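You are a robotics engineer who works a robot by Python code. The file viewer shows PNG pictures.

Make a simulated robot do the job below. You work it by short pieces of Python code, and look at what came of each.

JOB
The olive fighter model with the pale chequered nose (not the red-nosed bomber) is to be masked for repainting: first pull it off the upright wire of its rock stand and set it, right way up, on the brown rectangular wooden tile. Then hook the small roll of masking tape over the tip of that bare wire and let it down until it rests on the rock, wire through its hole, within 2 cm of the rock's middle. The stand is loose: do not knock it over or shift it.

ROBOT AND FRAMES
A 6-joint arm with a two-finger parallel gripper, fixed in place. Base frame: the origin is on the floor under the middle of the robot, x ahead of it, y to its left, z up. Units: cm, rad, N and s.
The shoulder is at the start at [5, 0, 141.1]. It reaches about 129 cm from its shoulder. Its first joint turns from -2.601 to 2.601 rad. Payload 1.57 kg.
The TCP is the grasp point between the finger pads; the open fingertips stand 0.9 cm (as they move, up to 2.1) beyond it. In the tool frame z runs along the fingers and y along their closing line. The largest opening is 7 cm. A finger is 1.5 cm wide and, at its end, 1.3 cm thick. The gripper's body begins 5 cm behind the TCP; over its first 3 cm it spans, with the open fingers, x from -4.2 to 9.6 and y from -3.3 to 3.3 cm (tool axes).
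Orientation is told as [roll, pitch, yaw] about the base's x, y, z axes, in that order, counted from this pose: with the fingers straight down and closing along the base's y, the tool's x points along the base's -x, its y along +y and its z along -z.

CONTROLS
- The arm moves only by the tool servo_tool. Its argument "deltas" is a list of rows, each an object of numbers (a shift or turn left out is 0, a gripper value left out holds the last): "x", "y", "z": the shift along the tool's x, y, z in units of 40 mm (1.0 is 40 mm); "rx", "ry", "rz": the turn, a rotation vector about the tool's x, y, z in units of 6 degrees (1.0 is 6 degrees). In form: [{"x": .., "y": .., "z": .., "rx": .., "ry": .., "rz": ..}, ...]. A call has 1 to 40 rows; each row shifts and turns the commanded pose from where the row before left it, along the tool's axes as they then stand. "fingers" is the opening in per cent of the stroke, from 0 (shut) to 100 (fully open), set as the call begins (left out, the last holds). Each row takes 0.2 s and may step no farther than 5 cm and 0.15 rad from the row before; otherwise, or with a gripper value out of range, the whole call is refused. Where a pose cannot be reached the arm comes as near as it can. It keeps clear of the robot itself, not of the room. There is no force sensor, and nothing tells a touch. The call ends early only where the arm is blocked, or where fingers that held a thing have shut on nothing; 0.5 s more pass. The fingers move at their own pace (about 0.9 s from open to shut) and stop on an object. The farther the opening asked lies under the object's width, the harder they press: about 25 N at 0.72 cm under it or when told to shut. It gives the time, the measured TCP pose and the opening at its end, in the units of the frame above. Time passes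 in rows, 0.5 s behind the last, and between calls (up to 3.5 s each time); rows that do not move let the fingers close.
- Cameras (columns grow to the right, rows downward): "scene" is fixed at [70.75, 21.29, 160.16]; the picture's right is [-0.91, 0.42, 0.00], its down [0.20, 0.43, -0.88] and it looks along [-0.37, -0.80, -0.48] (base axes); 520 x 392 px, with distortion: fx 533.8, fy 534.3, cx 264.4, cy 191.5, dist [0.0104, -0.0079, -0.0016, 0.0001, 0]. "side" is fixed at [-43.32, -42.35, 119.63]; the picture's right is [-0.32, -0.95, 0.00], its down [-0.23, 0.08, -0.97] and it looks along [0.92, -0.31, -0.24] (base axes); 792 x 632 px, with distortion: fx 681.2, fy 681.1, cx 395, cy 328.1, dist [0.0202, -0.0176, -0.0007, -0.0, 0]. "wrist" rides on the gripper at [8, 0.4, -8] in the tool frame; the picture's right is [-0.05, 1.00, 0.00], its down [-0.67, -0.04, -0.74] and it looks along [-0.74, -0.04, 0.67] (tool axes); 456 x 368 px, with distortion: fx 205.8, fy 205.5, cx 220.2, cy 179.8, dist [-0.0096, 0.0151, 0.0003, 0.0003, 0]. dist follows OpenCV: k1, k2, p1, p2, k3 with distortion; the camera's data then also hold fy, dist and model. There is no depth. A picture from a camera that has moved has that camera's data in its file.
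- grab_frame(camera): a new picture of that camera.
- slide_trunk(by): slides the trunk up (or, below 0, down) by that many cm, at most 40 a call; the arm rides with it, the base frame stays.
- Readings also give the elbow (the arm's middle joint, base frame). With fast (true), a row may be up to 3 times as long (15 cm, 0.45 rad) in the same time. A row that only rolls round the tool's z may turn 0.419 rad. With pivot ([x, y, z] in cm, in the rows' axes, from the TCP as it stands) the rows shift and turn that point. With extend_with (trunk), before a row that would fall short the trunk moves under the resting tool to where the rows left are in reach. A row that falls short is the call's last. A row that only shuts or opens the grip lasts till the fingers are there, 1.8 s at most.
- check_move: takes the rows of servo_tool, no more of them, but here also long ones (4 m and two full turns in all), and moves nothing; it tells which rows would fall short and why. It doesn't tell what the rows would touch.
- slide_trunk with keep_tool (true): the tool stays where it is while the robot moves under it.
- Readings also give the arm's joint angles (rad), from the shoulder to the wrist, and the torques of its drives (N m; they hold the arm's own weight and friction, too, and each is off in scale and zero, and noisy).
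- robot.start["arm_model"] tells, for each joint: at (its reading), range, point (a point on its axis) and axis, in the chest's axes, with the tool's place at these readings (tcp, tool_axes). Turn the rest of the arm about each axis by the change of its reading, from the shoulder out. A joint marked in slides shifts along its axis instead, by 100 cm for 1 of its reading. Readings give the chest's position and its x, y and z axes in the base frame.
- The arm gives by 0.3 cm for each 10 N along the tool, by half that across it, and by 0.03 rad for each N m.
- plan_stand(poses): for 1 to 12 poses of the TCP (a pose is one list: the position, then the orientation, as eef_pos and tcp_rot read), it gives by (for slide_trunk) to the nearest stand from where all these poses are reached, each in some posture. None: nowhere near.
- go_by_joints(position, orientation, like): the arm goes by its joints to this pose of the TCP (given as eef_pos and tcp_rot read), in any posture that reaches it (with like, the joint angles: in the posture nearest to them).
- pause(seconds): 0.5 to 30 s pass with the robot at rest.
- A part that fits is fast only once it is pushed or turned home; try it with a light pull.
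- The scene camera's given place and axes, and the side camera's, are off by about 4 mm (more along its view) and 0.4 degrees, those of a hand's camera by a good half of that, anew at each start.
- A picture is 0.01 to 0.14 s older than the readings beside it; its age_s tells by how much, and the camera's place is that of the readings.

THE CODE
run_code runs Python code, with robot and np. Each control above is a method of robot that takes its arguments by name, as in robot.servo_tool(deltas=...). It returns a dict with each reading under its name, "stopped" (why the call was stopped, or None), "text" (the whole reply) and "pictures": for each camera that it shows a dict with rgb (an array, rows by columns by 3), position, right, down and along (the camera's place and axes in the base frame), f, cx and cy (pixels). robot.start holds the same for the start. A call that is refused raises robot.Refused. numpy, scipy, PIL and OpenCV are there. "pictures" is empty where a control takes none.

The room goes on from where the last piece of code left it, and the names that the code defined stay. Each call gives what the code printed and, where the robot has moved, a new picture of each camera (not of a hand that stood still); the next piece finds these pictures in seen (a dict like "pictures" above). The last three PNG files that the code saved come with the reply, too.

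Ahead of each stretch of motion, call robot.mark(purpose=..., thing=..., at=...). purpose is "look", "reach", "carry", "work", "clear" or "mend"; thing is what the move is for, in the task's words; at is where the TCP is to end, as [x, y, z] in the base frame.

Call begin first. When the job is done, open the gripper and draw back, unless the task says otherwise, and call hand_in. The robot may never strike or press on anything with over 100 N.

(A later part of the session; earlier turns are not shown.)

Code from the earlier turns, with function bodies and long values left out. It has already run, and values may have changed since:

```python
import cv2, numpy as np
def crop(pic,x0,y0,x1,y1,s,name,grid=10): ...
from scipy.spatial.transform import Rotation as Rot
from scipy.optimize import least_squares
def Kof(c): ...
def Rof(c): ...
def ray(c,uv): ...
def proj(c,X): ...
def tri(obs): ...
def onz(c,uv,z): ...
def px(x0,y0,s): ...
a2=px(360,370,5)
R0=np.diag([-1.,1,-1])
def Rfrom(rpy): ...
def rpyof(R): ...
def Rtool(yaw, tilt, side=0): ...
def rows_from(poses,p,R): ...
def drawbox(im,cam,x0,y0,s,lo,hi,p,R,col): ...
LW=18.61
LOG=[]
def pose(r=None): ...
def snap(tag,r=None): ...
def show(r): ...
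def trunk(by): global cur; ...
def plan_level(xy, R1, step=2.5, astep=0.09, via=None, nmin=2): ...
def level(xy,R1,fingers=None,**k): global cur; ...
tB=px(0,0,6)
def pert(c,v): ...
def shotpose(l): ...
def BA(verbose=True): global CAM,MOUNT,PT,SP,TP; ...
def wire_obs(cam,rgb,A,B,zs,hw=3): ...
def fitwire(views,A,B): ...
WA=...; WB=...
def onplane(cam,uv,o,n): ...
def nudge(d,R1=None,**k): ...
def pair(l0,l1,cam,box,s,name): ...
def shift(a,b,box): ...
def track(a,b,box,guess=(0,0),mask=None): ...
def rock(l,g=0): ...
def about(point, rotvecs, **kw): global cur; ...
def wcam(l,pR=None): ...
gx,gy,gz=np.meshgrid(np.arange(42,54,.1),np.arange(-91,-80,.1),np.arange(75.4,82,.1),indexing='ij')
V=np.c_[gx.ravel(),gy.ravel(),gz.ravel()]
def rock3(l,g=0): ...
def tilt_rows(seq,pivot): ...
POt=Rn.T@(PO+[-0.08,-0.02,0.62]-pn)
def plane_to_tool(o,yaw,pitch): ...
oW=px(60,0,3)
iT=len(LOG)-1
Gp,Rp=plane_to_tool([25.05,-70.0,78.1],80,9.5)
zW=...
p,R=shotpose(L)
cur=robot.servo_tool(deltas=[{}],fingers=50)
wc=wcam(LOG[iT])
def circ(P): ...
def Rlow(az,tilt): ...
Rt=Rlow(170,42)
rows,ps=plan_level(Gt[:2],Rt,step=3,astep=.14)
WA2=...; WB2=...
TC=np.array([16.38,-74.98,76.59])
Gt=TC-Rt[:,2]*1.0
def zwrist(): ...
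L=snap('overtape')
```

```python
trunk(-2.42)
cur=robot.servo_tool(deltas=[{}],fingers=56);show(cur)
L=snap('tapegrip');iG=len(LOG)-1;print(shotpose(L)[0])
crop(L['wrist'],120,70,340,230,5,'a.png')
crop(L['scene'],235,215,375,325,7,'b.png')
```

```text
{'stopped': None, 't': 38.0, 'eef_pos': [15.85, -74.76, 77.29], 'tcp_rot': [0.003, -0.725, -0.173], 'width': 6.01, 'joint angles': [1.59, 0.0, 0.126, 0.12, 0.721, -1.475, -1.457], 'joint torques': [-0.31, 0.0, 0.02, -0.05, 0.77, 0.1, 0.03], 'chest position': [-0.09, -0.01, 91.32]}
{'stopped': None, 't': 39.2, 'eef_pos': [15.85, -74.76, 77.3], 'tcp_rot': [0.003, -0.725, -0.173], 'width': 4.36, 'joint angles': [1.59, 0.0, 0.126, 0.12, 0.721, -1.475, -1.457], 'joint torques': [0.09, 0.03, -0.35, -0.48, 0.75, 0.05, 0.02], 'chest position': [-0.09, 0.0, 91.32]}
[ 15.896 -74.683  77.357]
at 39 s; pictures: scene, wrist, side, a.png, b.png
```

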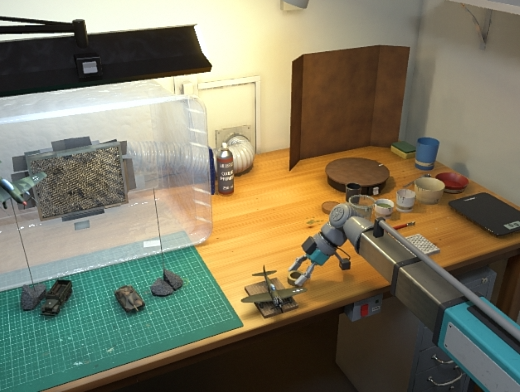

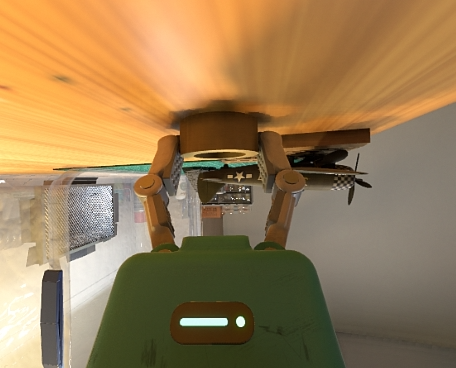

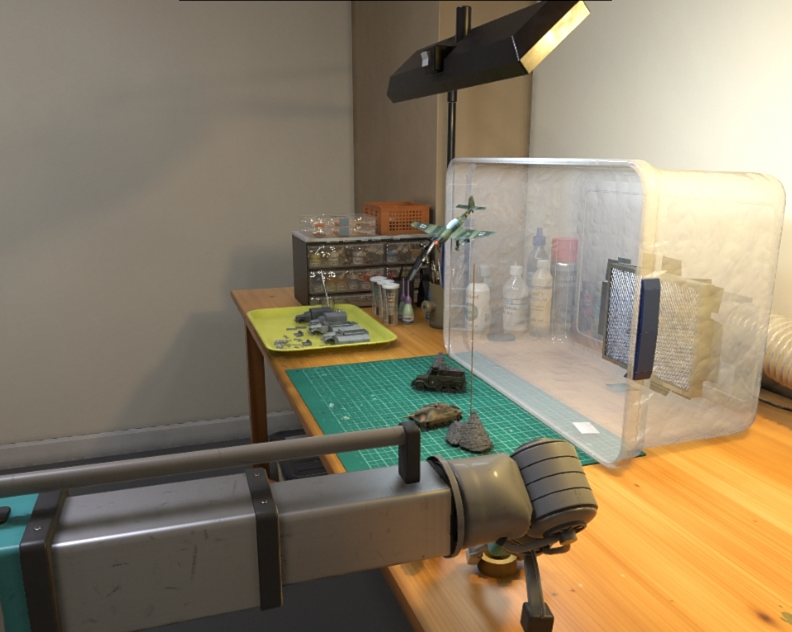

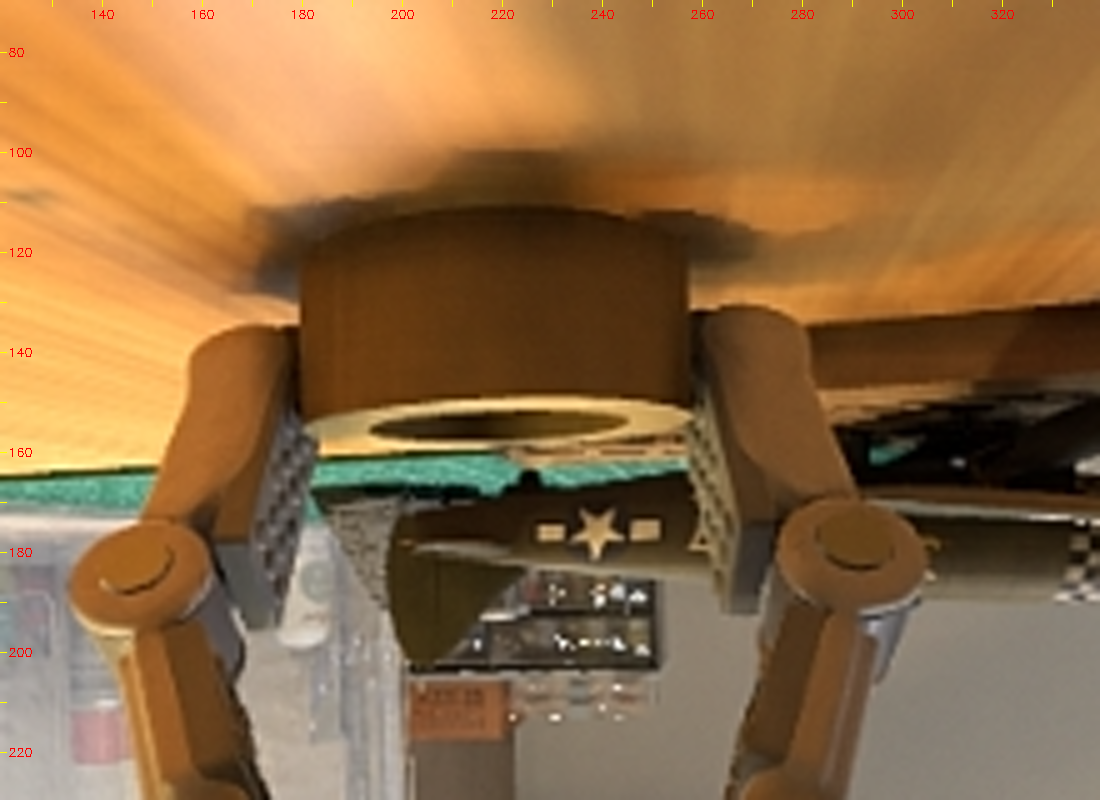

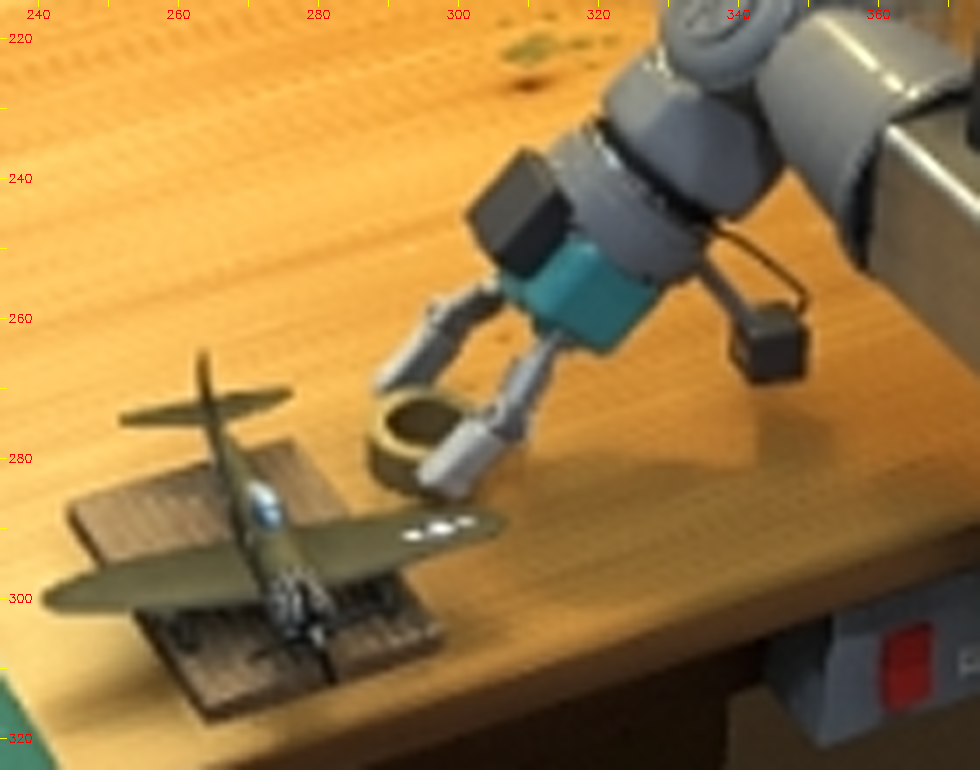

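```python
pg,Rgt=shotpose(LOG[iG]);pg=np.array([15.87,-74.72,77.33])
Tt=Rgt.T@(np.array([16.42,-74.81,76.0])-pg);Tax=Rgt.T@[0,0,1];print(Tt,Tax)
tip=onplane(CAM['side'],(473.8,262.8),WB2,np.array([.9,-.43,0]));print('tip',tip)
Rw=Rlow(180,46);Gw=np.array([47.72,-86.0,106.6])-Rw@Tt
robot.mark(purpose='carry',thing='roll of masking tape',at=Gw.tolist())
trunk((Gw-Rw[:,2]*LW)[2]-zwrist())
rows,ps=plan_level(Gw[:2],Rw,step=3.5);print(robot.check_move(deltas=rows)['text'],ps[-1][0]-Rw[:,2]*LW)
level(Gw[:2],Rw,step=3.5)
L=snap('overwire');p,R=shotpose(L);print(p+R@Tt)
crop(L['wrist'],120,20,340,210,4,'a.png')
crop(L['scene'],125,145,200,215,10,'b.png',grid=5)
crop(L['side'],430,200,530,290,8,'c.png',grid=5)
```

```text
[ 0.465 -0.001  1.365] [-0.663  0.004 -0.749]
tip [ 47.861 -86.024 104.06 ]
{'stopped': None, 't': 43.1, 'eef_pos': [15.76, -74.64, 106.88], 'tcp_rot': [0.003, -0.725, -0.173], 'width': 4.36, 'joint angles': [1.59, 0.0, 0.126, 0.12, 0.721, -1.475, -1.457], 'joint torques': [0.3, -0.03, -0.45, -0.04, 0.93, 0.09, 0.02], 'chest position': [0.02, -0.12, 120.7]}
every row is in reach [ 33.674 -85.999 120.81 ]
{'stopped': None, 't': 46.0, 'eef_pos': [47.06, -86.17, 107.84], 'tcp_rot': [-0.003, -0.804, 0.002], 'width': 4.36, 'joint angles': [1.25, 0.0, 0.216, 0.211, 0.778, -1.339, -1.346], 'joint torques': [0.53, -0.01, -0.22, -0.13, 0.96, 0.22, 0.02], 'chest position': [0.03, -0.12, 120.7]}
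13 rows; aim [ 47.061 -85.999 107.882] [ 0.    -0.803  0.   ]
[ 47.842 -86.151 106.613]
at 46 s; pictures: scene, wrist, side, a.png, b.png, c.png
```

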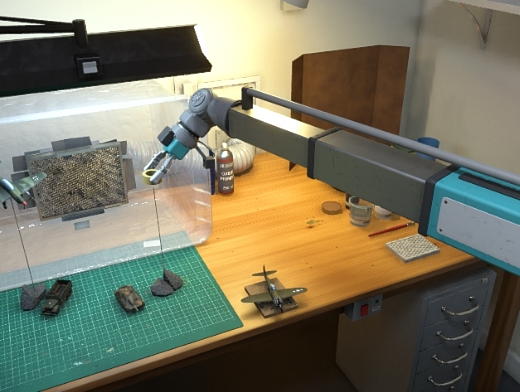

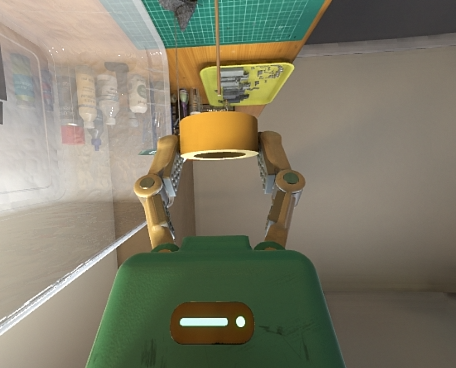

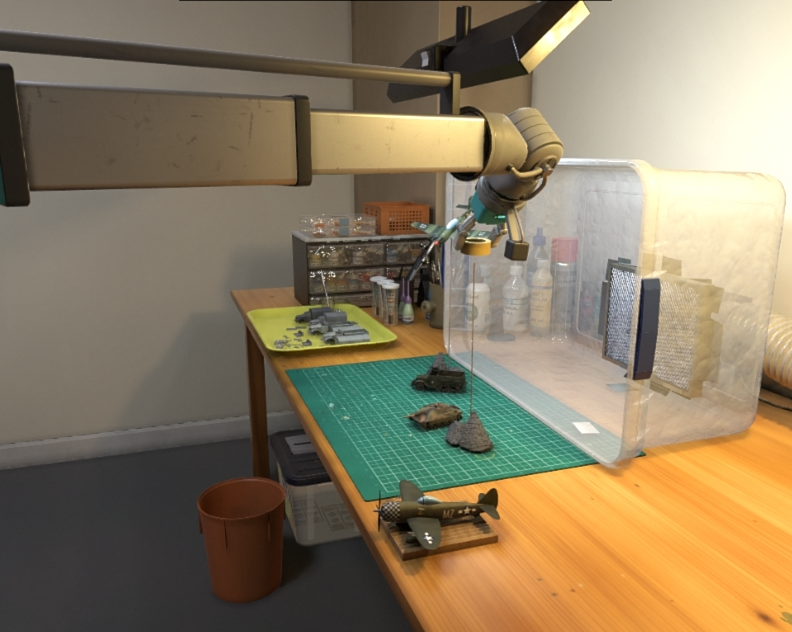

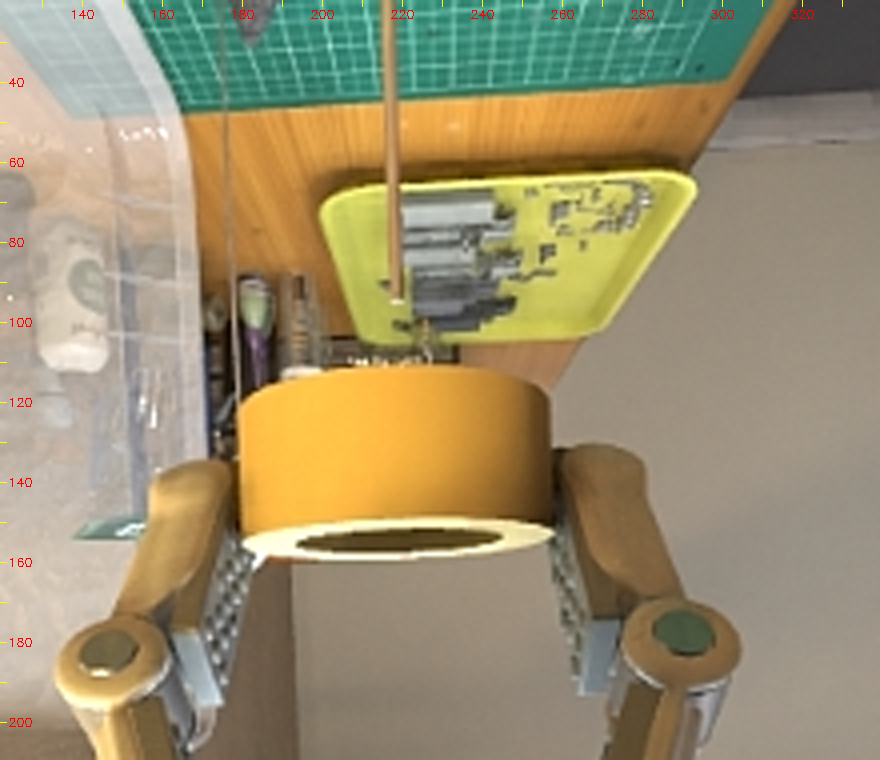

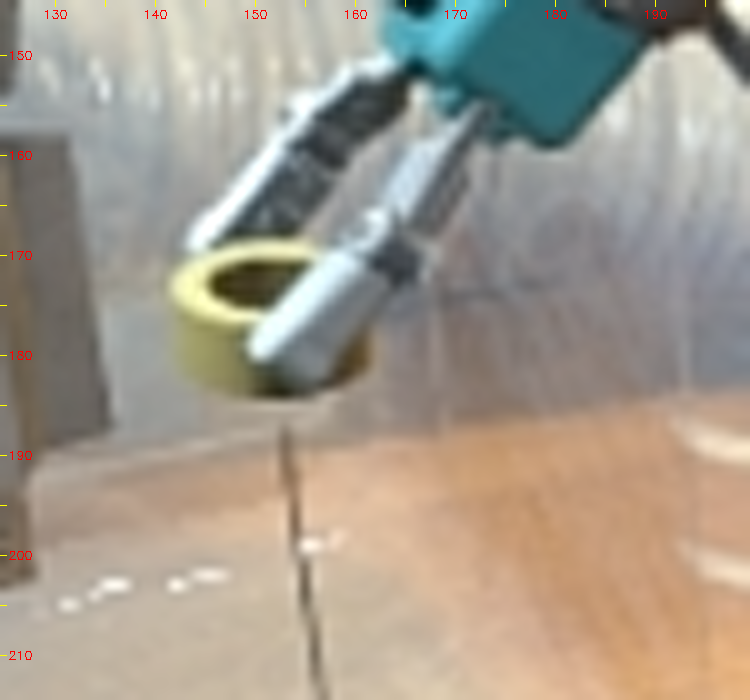

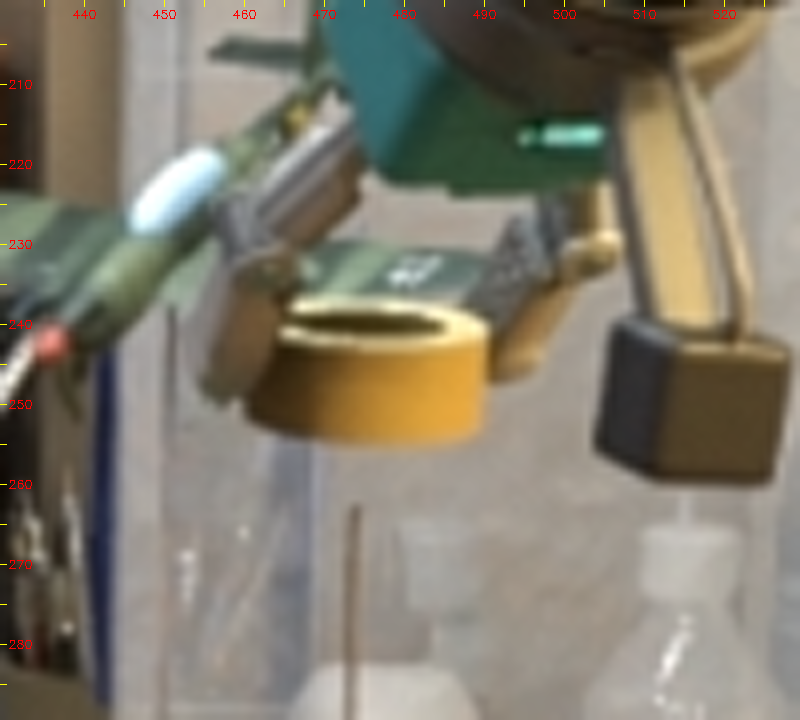

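```python
robot.mark(purpose='carry',thing='roll of masking tape',at=[46.7,-86.1,81.0])
trunk(-24.3)
L=snap('overrock');iR=len(LOG)-1;p,R=shotpose(L);print(p+R@Tt)
im=crop(L['wrist'],100,0,360,260,4,'a.png')
crop(L['scene'],135,240,200,305,12,'b.png',grid=5)
crop(L['side'],430,370,530,465,8,'c.png',grid=5)
```

```text
{'stopped': None, 't': 49.2, 'eef_pos': [47.07, -86.13, 83.54], 'tcp_rot': [-0.004, -0.806, 0.005], 'width': 4.36, 'joint angles': [1.25, 0.0, 0.216, 0.211, 0.78, -1.342, -1.347], 'joint torques': [0.41, 0.0, -0.14, -0.34, 0.84, 0.14, 0.02], 'chest position': [0.05, 0.0, 96.49]}
[ 47.754 -86.106  82.434]
at 49 s; pictures: scene, wrist, side, a.png, b.png, c.png
```

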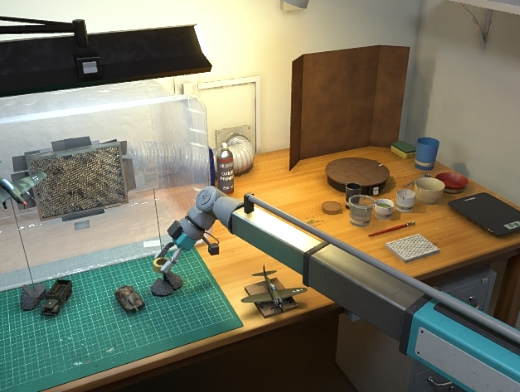

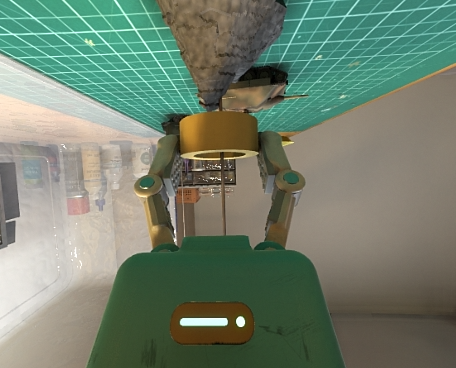

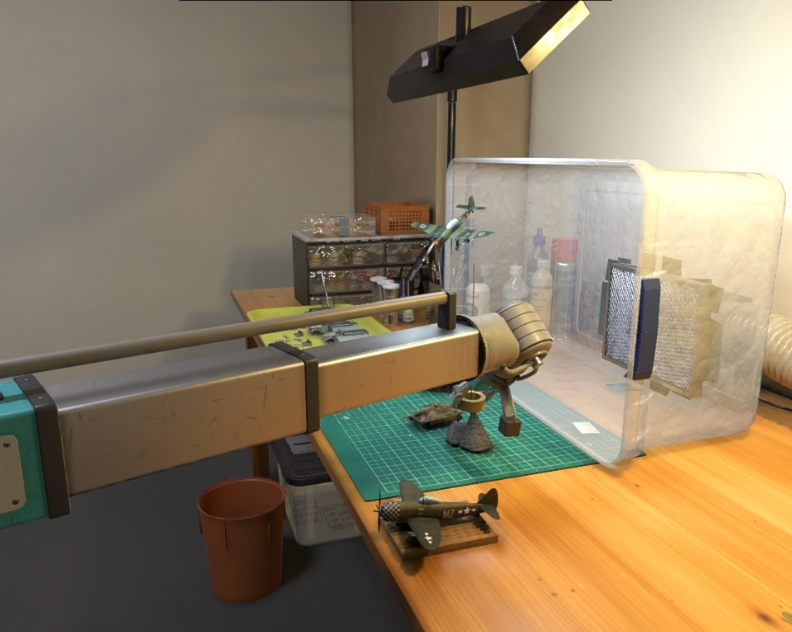

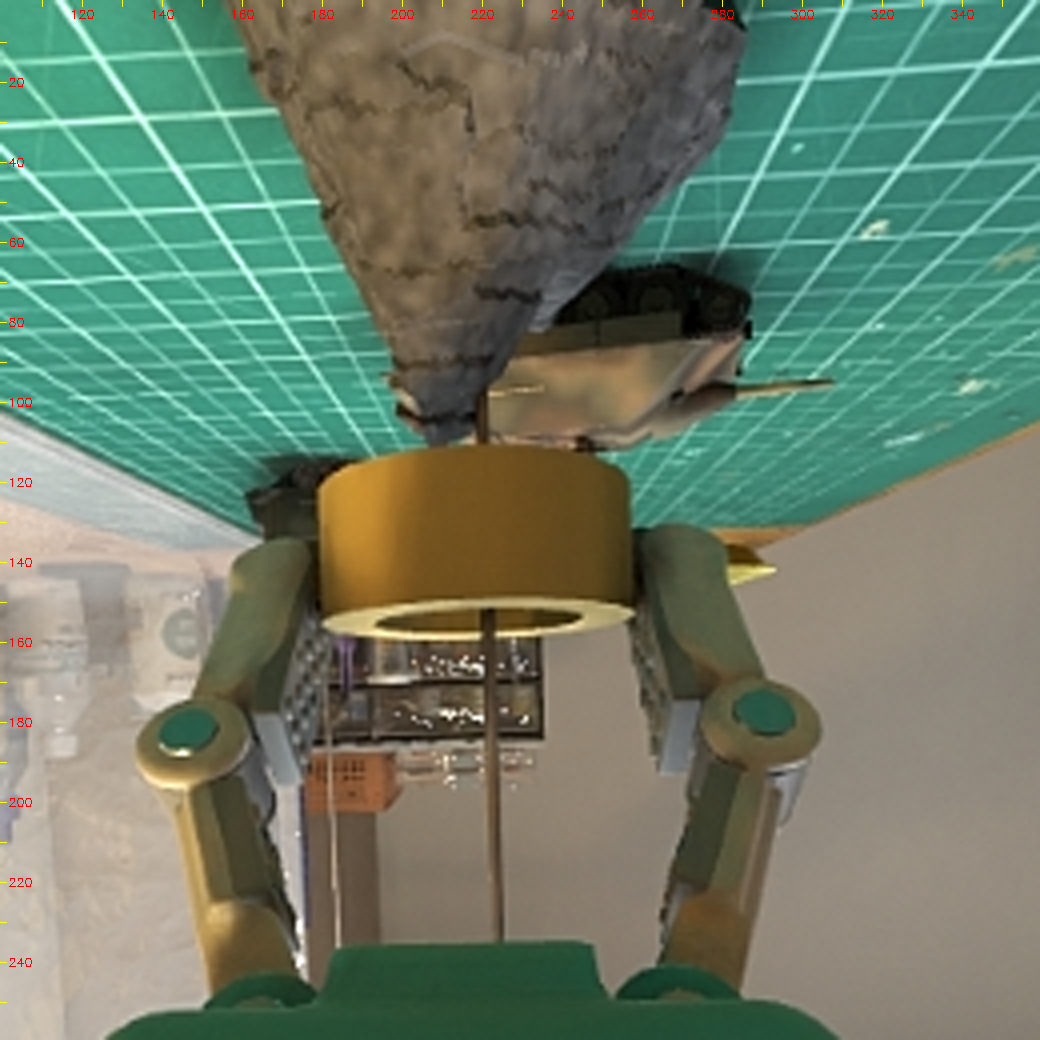

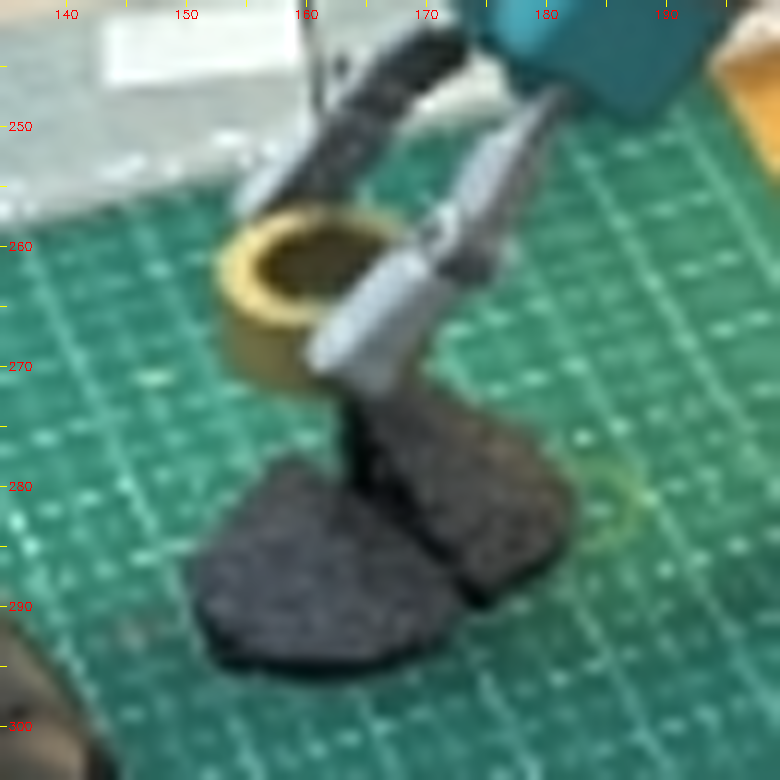

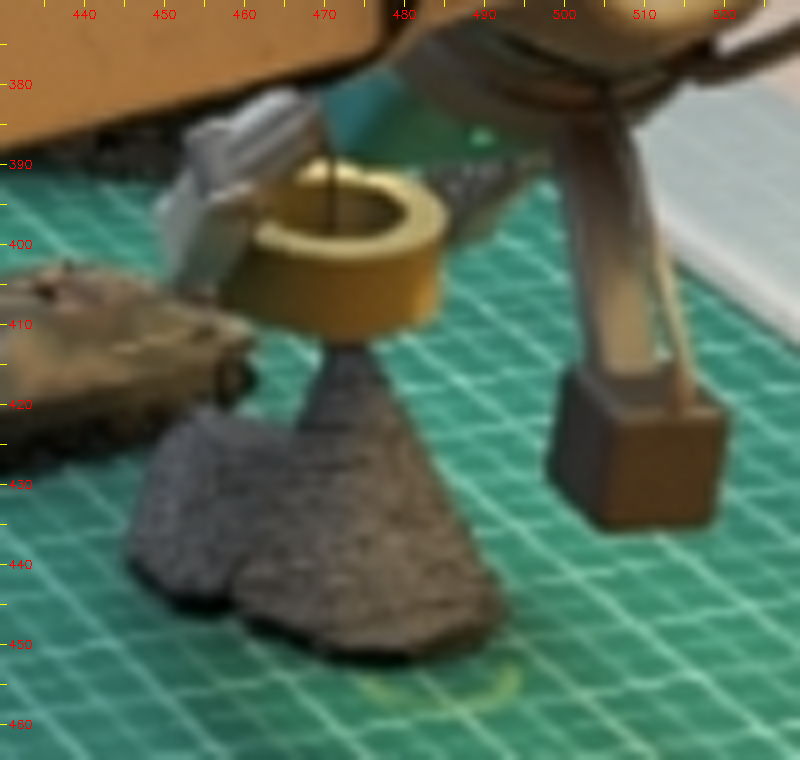

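```python
lr=[l for l in LOG if l['tag']=='released'][0]
rW=px(100,0,4);rC=px(135,240,12);rS=px(430,370,8)
wc=wcam(L)
print('peak',tri([(wc,rW(437,446)),(CAM['side'],(472.6,411.2)),(CAM['scene'],(163.6,268.4))]))
print('peak2',tri([(wc,rW(540,333)),(CAM['side'],rS(200,408)),(CAM['scene'],rC(293,452))]))
def inside(cam,poly,V):
    m=np.zeros((700*4,800*4),np.uint8);cv2.fillPoly(m,[np.round(np.array(poly)*4).astype(np.int32)],1)
    u=np.round(proj(cam,V)*4).astype(int);return m[np.clip(u[:,1],0,2799),np.clip(u[:,0],0,3199)]>0
k=inside(wc,[rW(*u) for u in [(238,-10),(252,75),(290,140),(322,215),(392,360),(400,410),(430,446),(470,438),(490,395),(525,330),(548,330),(630,245),(725,130),(745,40),(720,-10)]],V)
k&=inside(CAM['side'],[rS(*u) for u in [(325,338),(345,330),(372,345),(410,410),(470,540),(508,610),(490,645),(380,662),(240,605),(260,520),(298,420)]],V)
k&=inside(CAM['scene'],[(163.2,268.2),(170,271),(178.5,276),(182.5,280.5),(181.5,285.5),(174.5,290),(164,283),(162.8,276)],V)
k&=inside(CAM[1],[tB(*u) for u in [(533,660),(560,638),(600,635),(645,660),(700,720),(660,790),(610,818),(575,830),(550,770)]],V-[0.03,-0.65,0])
H=np.where(k.reshape(gx.shape),gz,75.3).max(2)
print('x',gx[20:66:5,0,0])
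for j in range(70,25,-5):print('%.1f'%gy[0,j,0],H[20:66:5,j])
for cx in (47.7,47.3,47.0,46.7):
    for cy in (-86.1,-86.3):
        r=np.hypot(gx[...,0]-cx,gy[...,0]-cy);m=(r>1.45)&(r<2.2);print(cx,cy,'centre z at touch',(H-0.075*(gx[...,0]-cx))[m].max()+.9)
pair(LOG[0],lr,'scene',(140,255,195,305),10,'b.png')
```

```text
peak (array([ 47.376, -86.473,  80.778]), [array([ 1.8, -1. ]), array([ 0.8, -0.6]), array([-0. ,  0.2])])
peak2 (array([ 49.097, -84.792,  79.017]), [array([4.3, 4.2]), array([ 4.3, -1.9]), array([0.3, 2.7])])
x [44.  44.5 45.  45.5 46.  46.5 47.  47.5 48.  48.5]
-84.0 [78.5 79.3 79.1 78.5 77.7 76.4 75.3 75.3 75.3 75.3]
-84.5 [78.3 79.1 79.6 79.5 79.  78.2 77.3 75.3 75.3 75.3]
-85.0 [78.2 78.9 79.3 79.9 79.8 79.5 78.7 77.8 75.3 75.3]
-85.5 [78.  78.6 79.1 79.6 80.1 79.9 79.7 79.1 75.3 75.3]
-86.0 [77.8 78.3 78.9 79.4 79.9 80.4 80.6 80.4 75.3 75.3]
-86.5 [77.5 78.1 78.6 79.1 79.6 80.  80.5 80.5 75.3 75.3]
-87.0 [77.3 77.8 78.4 78.9 79.4 79.7 79.9 79.6 75.3 75.3]
-87.5 [77.  77.6 78.  78.4 78.7 78.9 78.8 78.4 75.3 75.3]
-88.0 [75.3 76.7 77.  77.4 77.7 77.7 77.7 77.3 75.3 75.3]
47.7 -86.1 centre z at touch 81.31249999999973
47.7 -86.3 centre z at touch 81.31249999999973
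47.3 -86.1 centre z at touch 81.10499999999973
47.3 -86.3 centre z at touch 81.10499999999973
47.0 -86.1 centre z at touch 81.00499999999974
47.0 -86.3 centre z at touch 81.00499999999974
46.7 -86.1 centre z at touch 80.98249999999975
46.7 -86.3 centre z at touch 80.98249999999975
at 49 s; pictures: b.png
```

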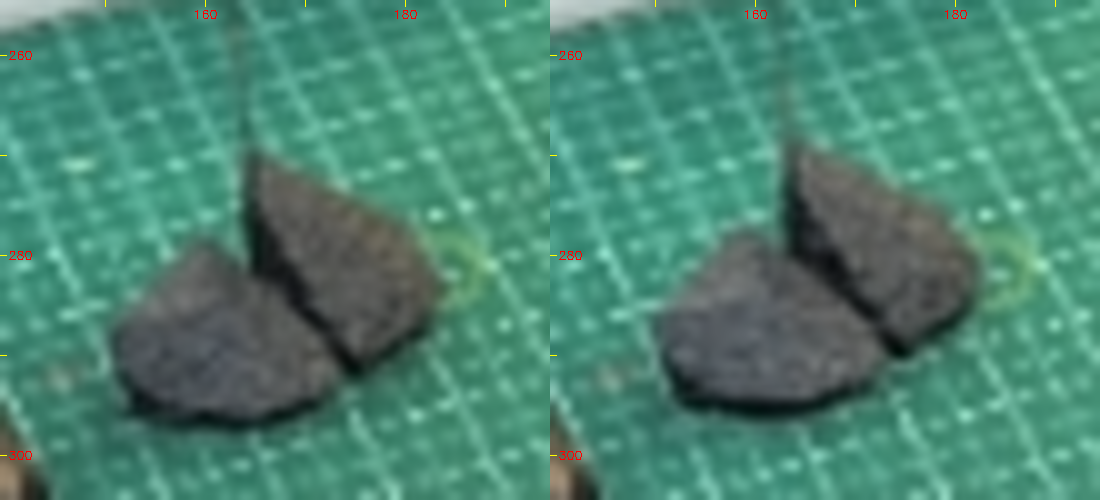

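```python
robot.mark(purpose='carry',thing='roll of masking tape',at=[46.45,-86.2,81.6])
nudge([-0.62,-0.08],nmin=2)
def state():
    l=snap('st');p,R=shotpose(l)
    s=track(LOG[iR]['wrist'],l['wrist'],(190,143,250,157));r=track(lr['side'],l['side'],(466,432,492,454))
    print('tape',p+R@Tt,'slip',s,'rock',r);return l,(cur['joint torques'][4]<0.68 or np.abs(s).max()>.6 or np.abs(r).max()>.4)
trunk(-1.65);L,touch=state()
if not touch:
    trunk(-0.35);L,touch=state()
print(touch)
crop(L['wrist'],100,0,360,260,4,'a.png')
crop(L['scene'],135,240,200,305,12,'b.png',grid=5)
crop(L['side'],430,370,530,465,8,'c.png',grid=5)
```

```text
{'stopped': None, 't': 49.8, 'eef_pos': [46.31, -86.23, 83.58], 'tcp_rot': [-0.003, -0.803, 0.004], 'width': 4.36, 'joint angles': [1.257, 0.0, 0.216, 0.211, 0.78, -1.347, -1.353], 'joint torques': [-0.32, -0.02, 0.06, 0.14, 0.86, 0.19, 0.03], 'chest position': [0.05, 0.0, 96.51]}
2 rows; aim [ 46.45 -86.21  83.54] [-0.004 -0.806  0.005]
{'stopped': None, 't': 50.5, 'eef_pos': [46.41, -86.25, 81.76], 'tcp_rot': [-0.003, -0.806, 0.004], 'width': 4.36, 'joint angles': [1.258, 0.0, 0.216, 0.211, 0.782, -1.347, -1.354], 'joint torques': [-0.38, -0.01, 0.09, 0.1, 0.83, 0.23, 0.06], 'chest position': [-0.01, -0.06, 94.75]}
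tape [ 47.129 -86.233  80.644] slip [0.033 0.012] rock [0.076 0.046]
{'stopped': None, 't': 51.1, 'eef_pos': [46.33, -86.3, 81.66], 'tcp_rot': [-0.003, -0.806, 0.004], 'width': 4.36, 'joint angles': [1.258, 0.0, 0.216, 0.211, 0.78, -1.346, -1.354], 'joint torques': [-0.11, 0.01, -0.35, -0.23, 0.88, 0.11, 0.02], 'chest position': [-0.09, 0.02, 94.38]}
tape [ 47.079 -86.26   80.363] slip [-0.15   0.408] rock [0.08  0.054]
False
at 51 s; pictures: scene, wrist, side, a.png, b.png, c.png
```

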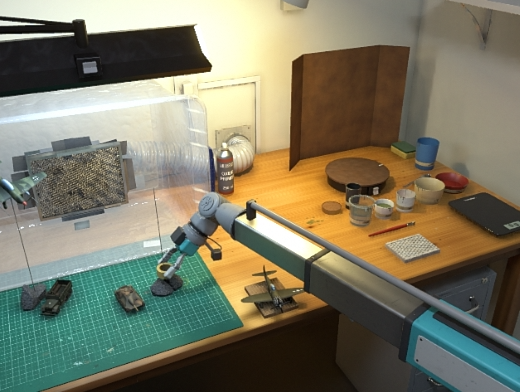

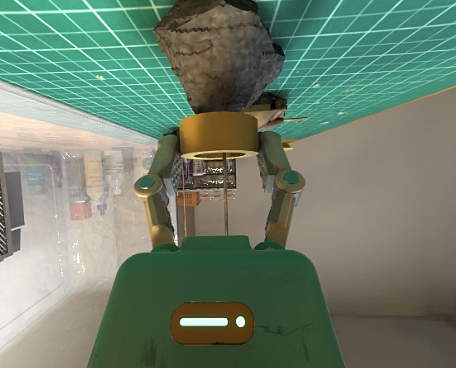

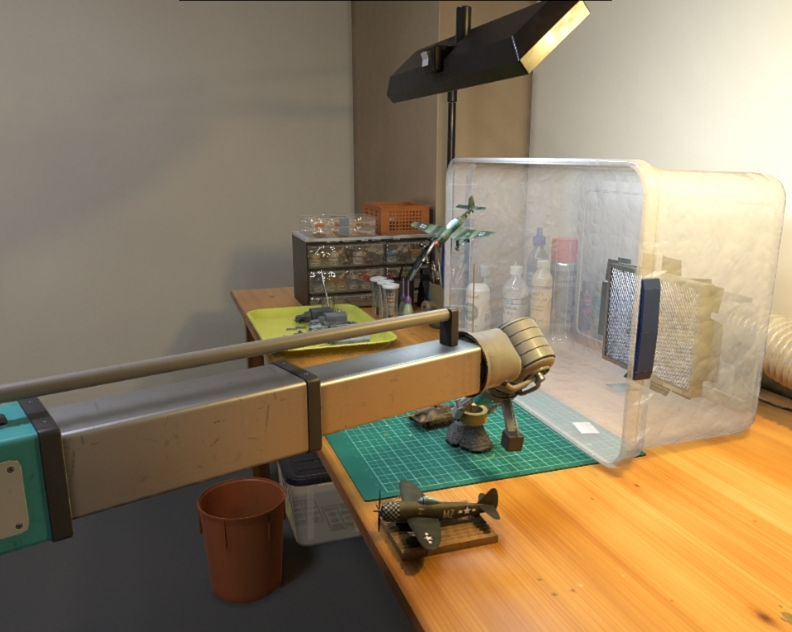

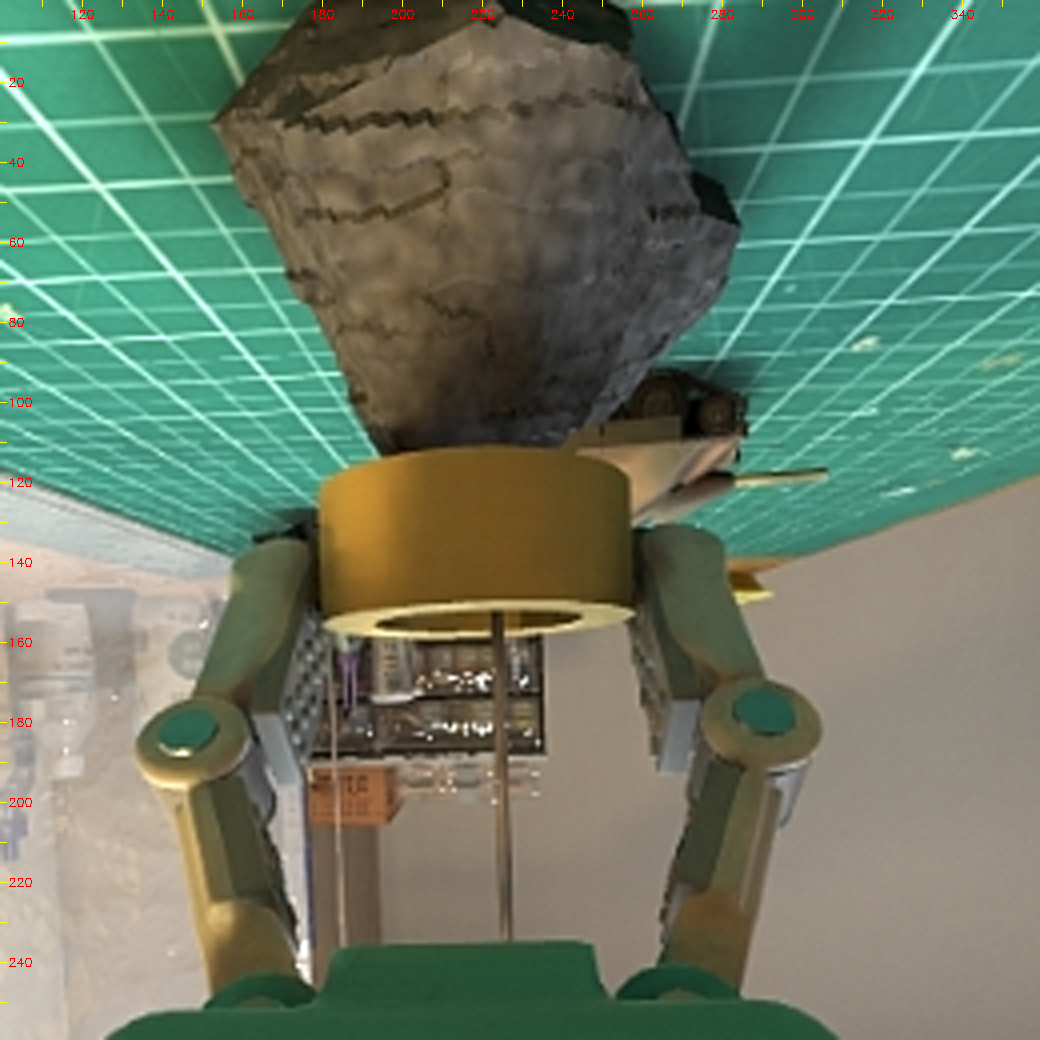

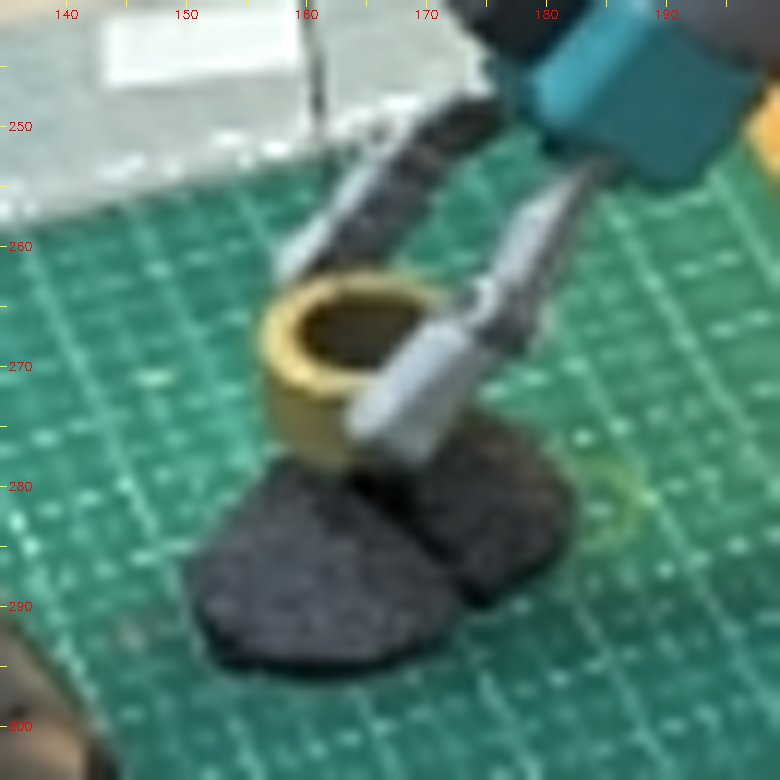

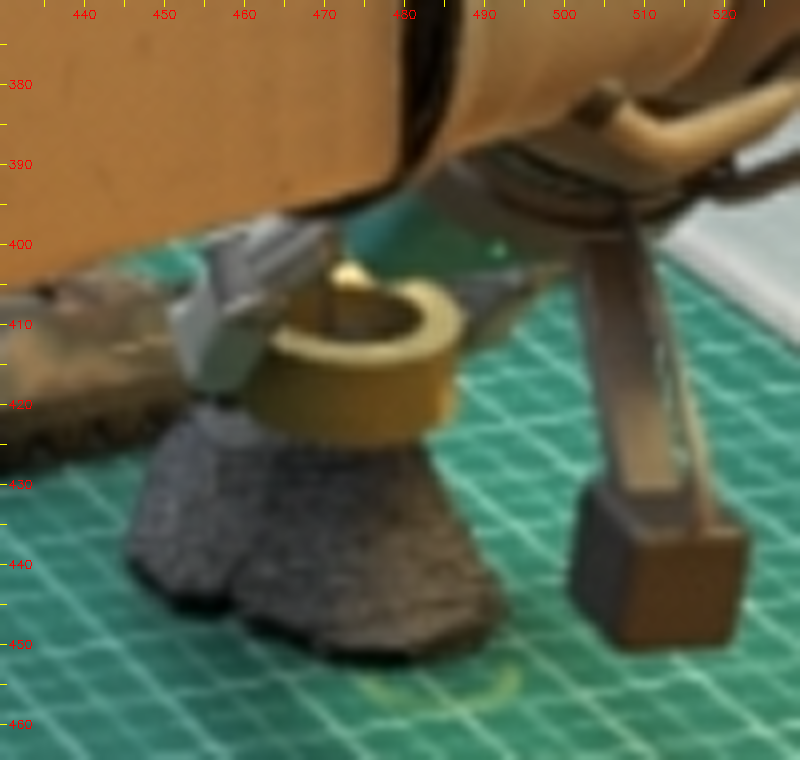

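```python
robot.mark(purpose='clear',thing='roll of masking tape',at=[37,-85,94])
cur=robot.servo_tool(deltas=[{}],fingers=100);show(cur)
L=snap('taperel');print(track(lr['side'],L['side'],(466,432,492,454)))
crop(L['wrist'],100,0,360,260,4,'a.png')
crop(L['scene'],135,240,200,305,12,'b.png',grid=5)
crop(L['side'],430,370,530,465,8,'c.png',grid=5)
```

```text
{'stopped': None, 't': 52.1, 'eef_pos': [46.33, -86.3, 81.65], 'tcp_rot': [-0.003, -0.805, 0.004], 'width': 6.97, 'joint angles': [1.258, 0.0, 0.216, 0.211, 0.778, -1.347, -1.353], 'joint torques': [0.19, -0.01, 0.03, -0.08, 0.88, 0.21, 0.02], 'chest position': [-0.08, 0.01, 94.4]}
[0.257 0.013]
at 52 s; pictures: scene, wrist, side, a.png, b.png, c.png
```

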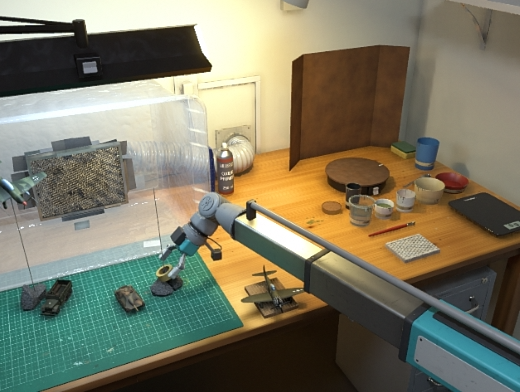

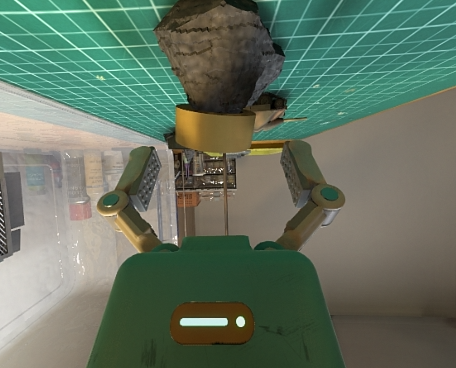

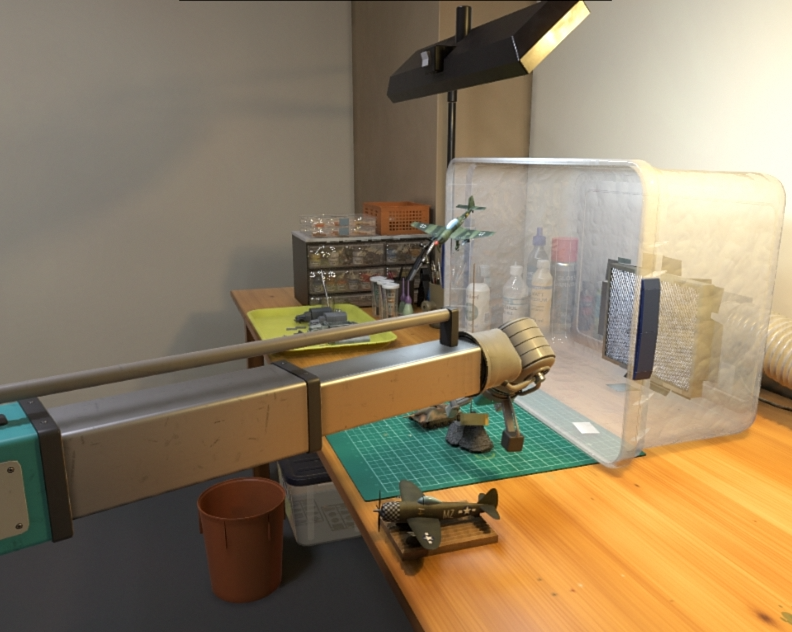

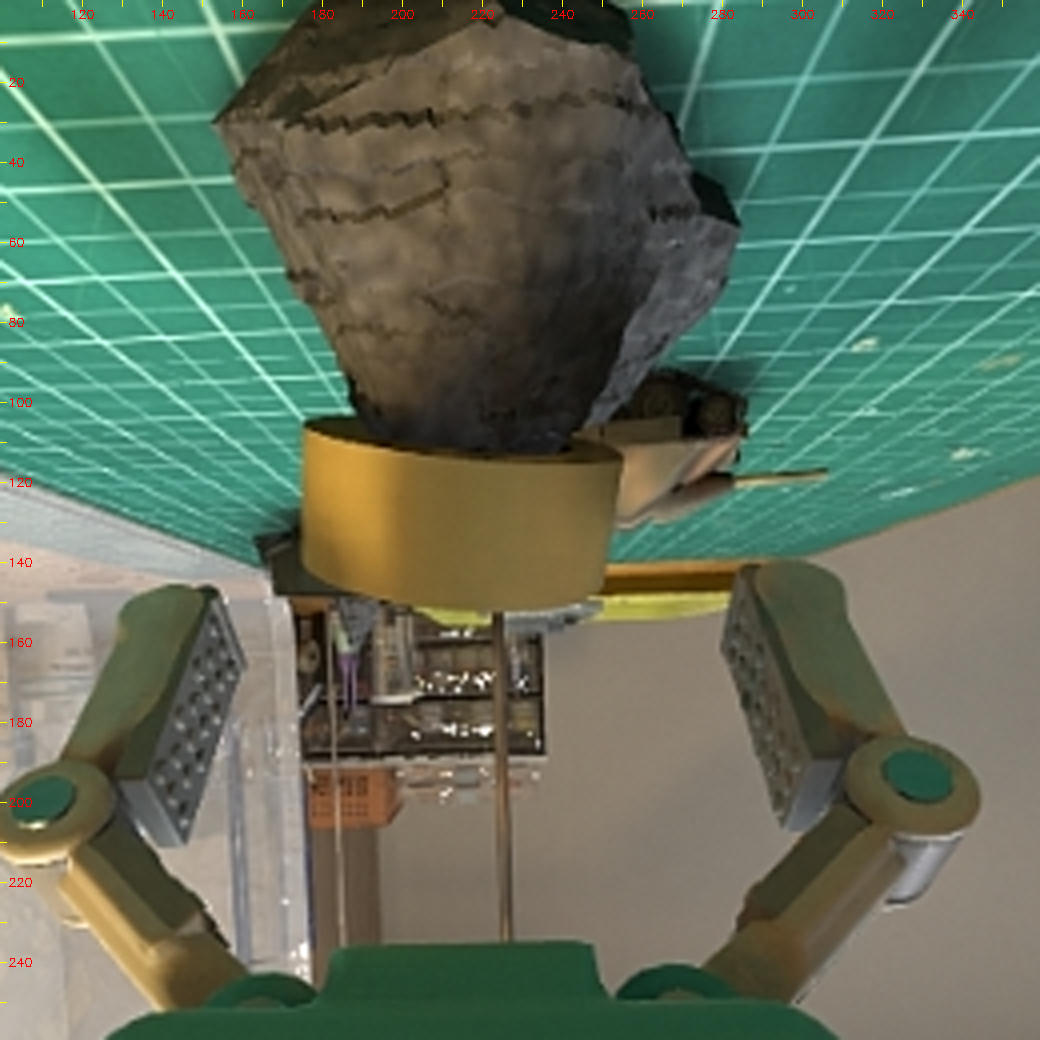

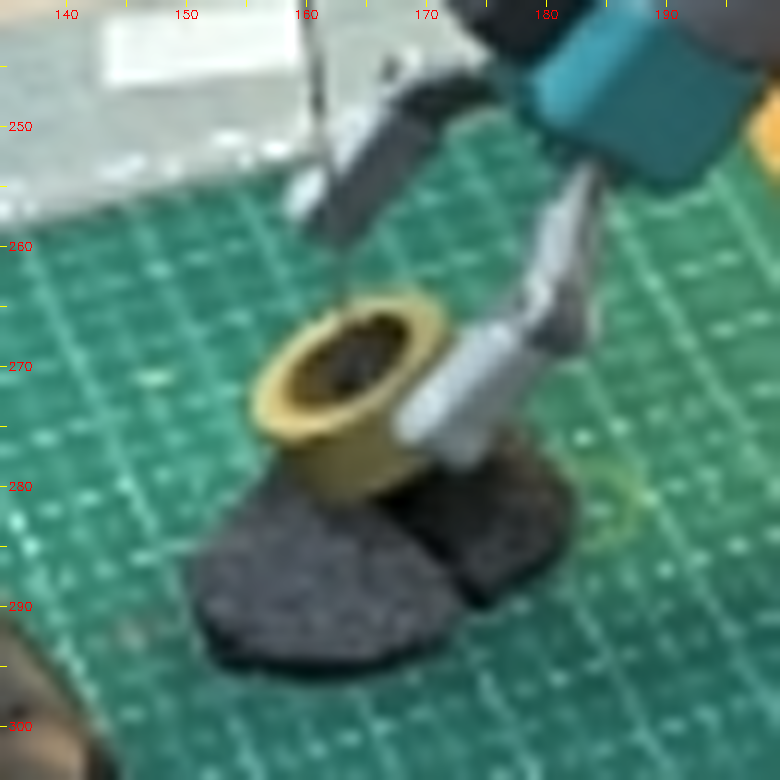

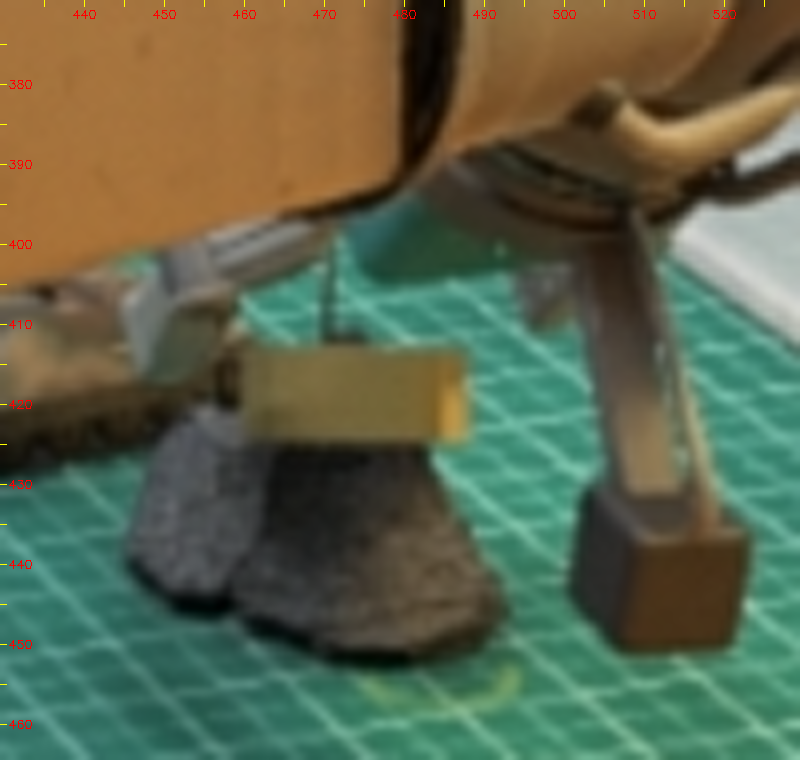

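```python
robot.mark(purpose='clear',thing='roll of masking tape',at=[37.3,-86.3,96.6])
nudge([-9,0],step=2.2)
trunk(15)
L=snap('end')
print('rock vs after release',track(lr['side'],L['side'],(466,432,492,454)))
a_,b_=fitwire([(CAM['side'],L['side']['rgb'],np.r_[np.arange(82.5,86,1),np.arange(92,95,1)]),(CAM['scene'],L['scene']['rgb'],np.arange(84,103,1))],WA2,WB2)
crop(L['side'],350,380,540,590,5,'a.png')
crop(L['scene'],130,240,320,325,6,'b.png')
crop(L['scene'],140,250,195,305,14,'c.png',grid=5)
```

```text
{'stopped': None, 't': 53.7, 'eef_pos': [37.39, -86.32, 81.59], 'tcp_rot': [-0.002, -0.805, 0.005], 'width': 6.97, 'joint angles': [1.354, 0.0, 0.204, 0.199, 0.794, -1.415, -1.424], 'joint torques': [-0.48, -0.02, -0.02, 0.18, 0.82, 0.13, 0.04], 'chest position': [-0.08, 0.02, 94.4]}
6 rows; aim [ 37.33 -86.3   81.65] [-0.003 -0.805  0.004]
{'stopped': None, 't': 55.9, 'eef_pos': [37.35, -86.36, 96.51], 'tcp_rot': [-0.002, -0.805, 0.005], 'width': 6.97, 'joint angles': [1.354, 0.0, 0.204, 0.199, 0.794, -1.415, -1.424], 'joint torques': [0.29, 0.0, -0.23, -0.25, 0.99, 0.15, -0.01], 'chest position': [-0.04, -0.05, 109.5]}
rock vs after release [-0.058  0.017]
[ 47.376 -85.984  80.   ] [ 47.867 -86.039 104.   ] 0.013675855391364612
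at 56 s; pictures: scene, wrist, side, a.png, b.png, c.png
```

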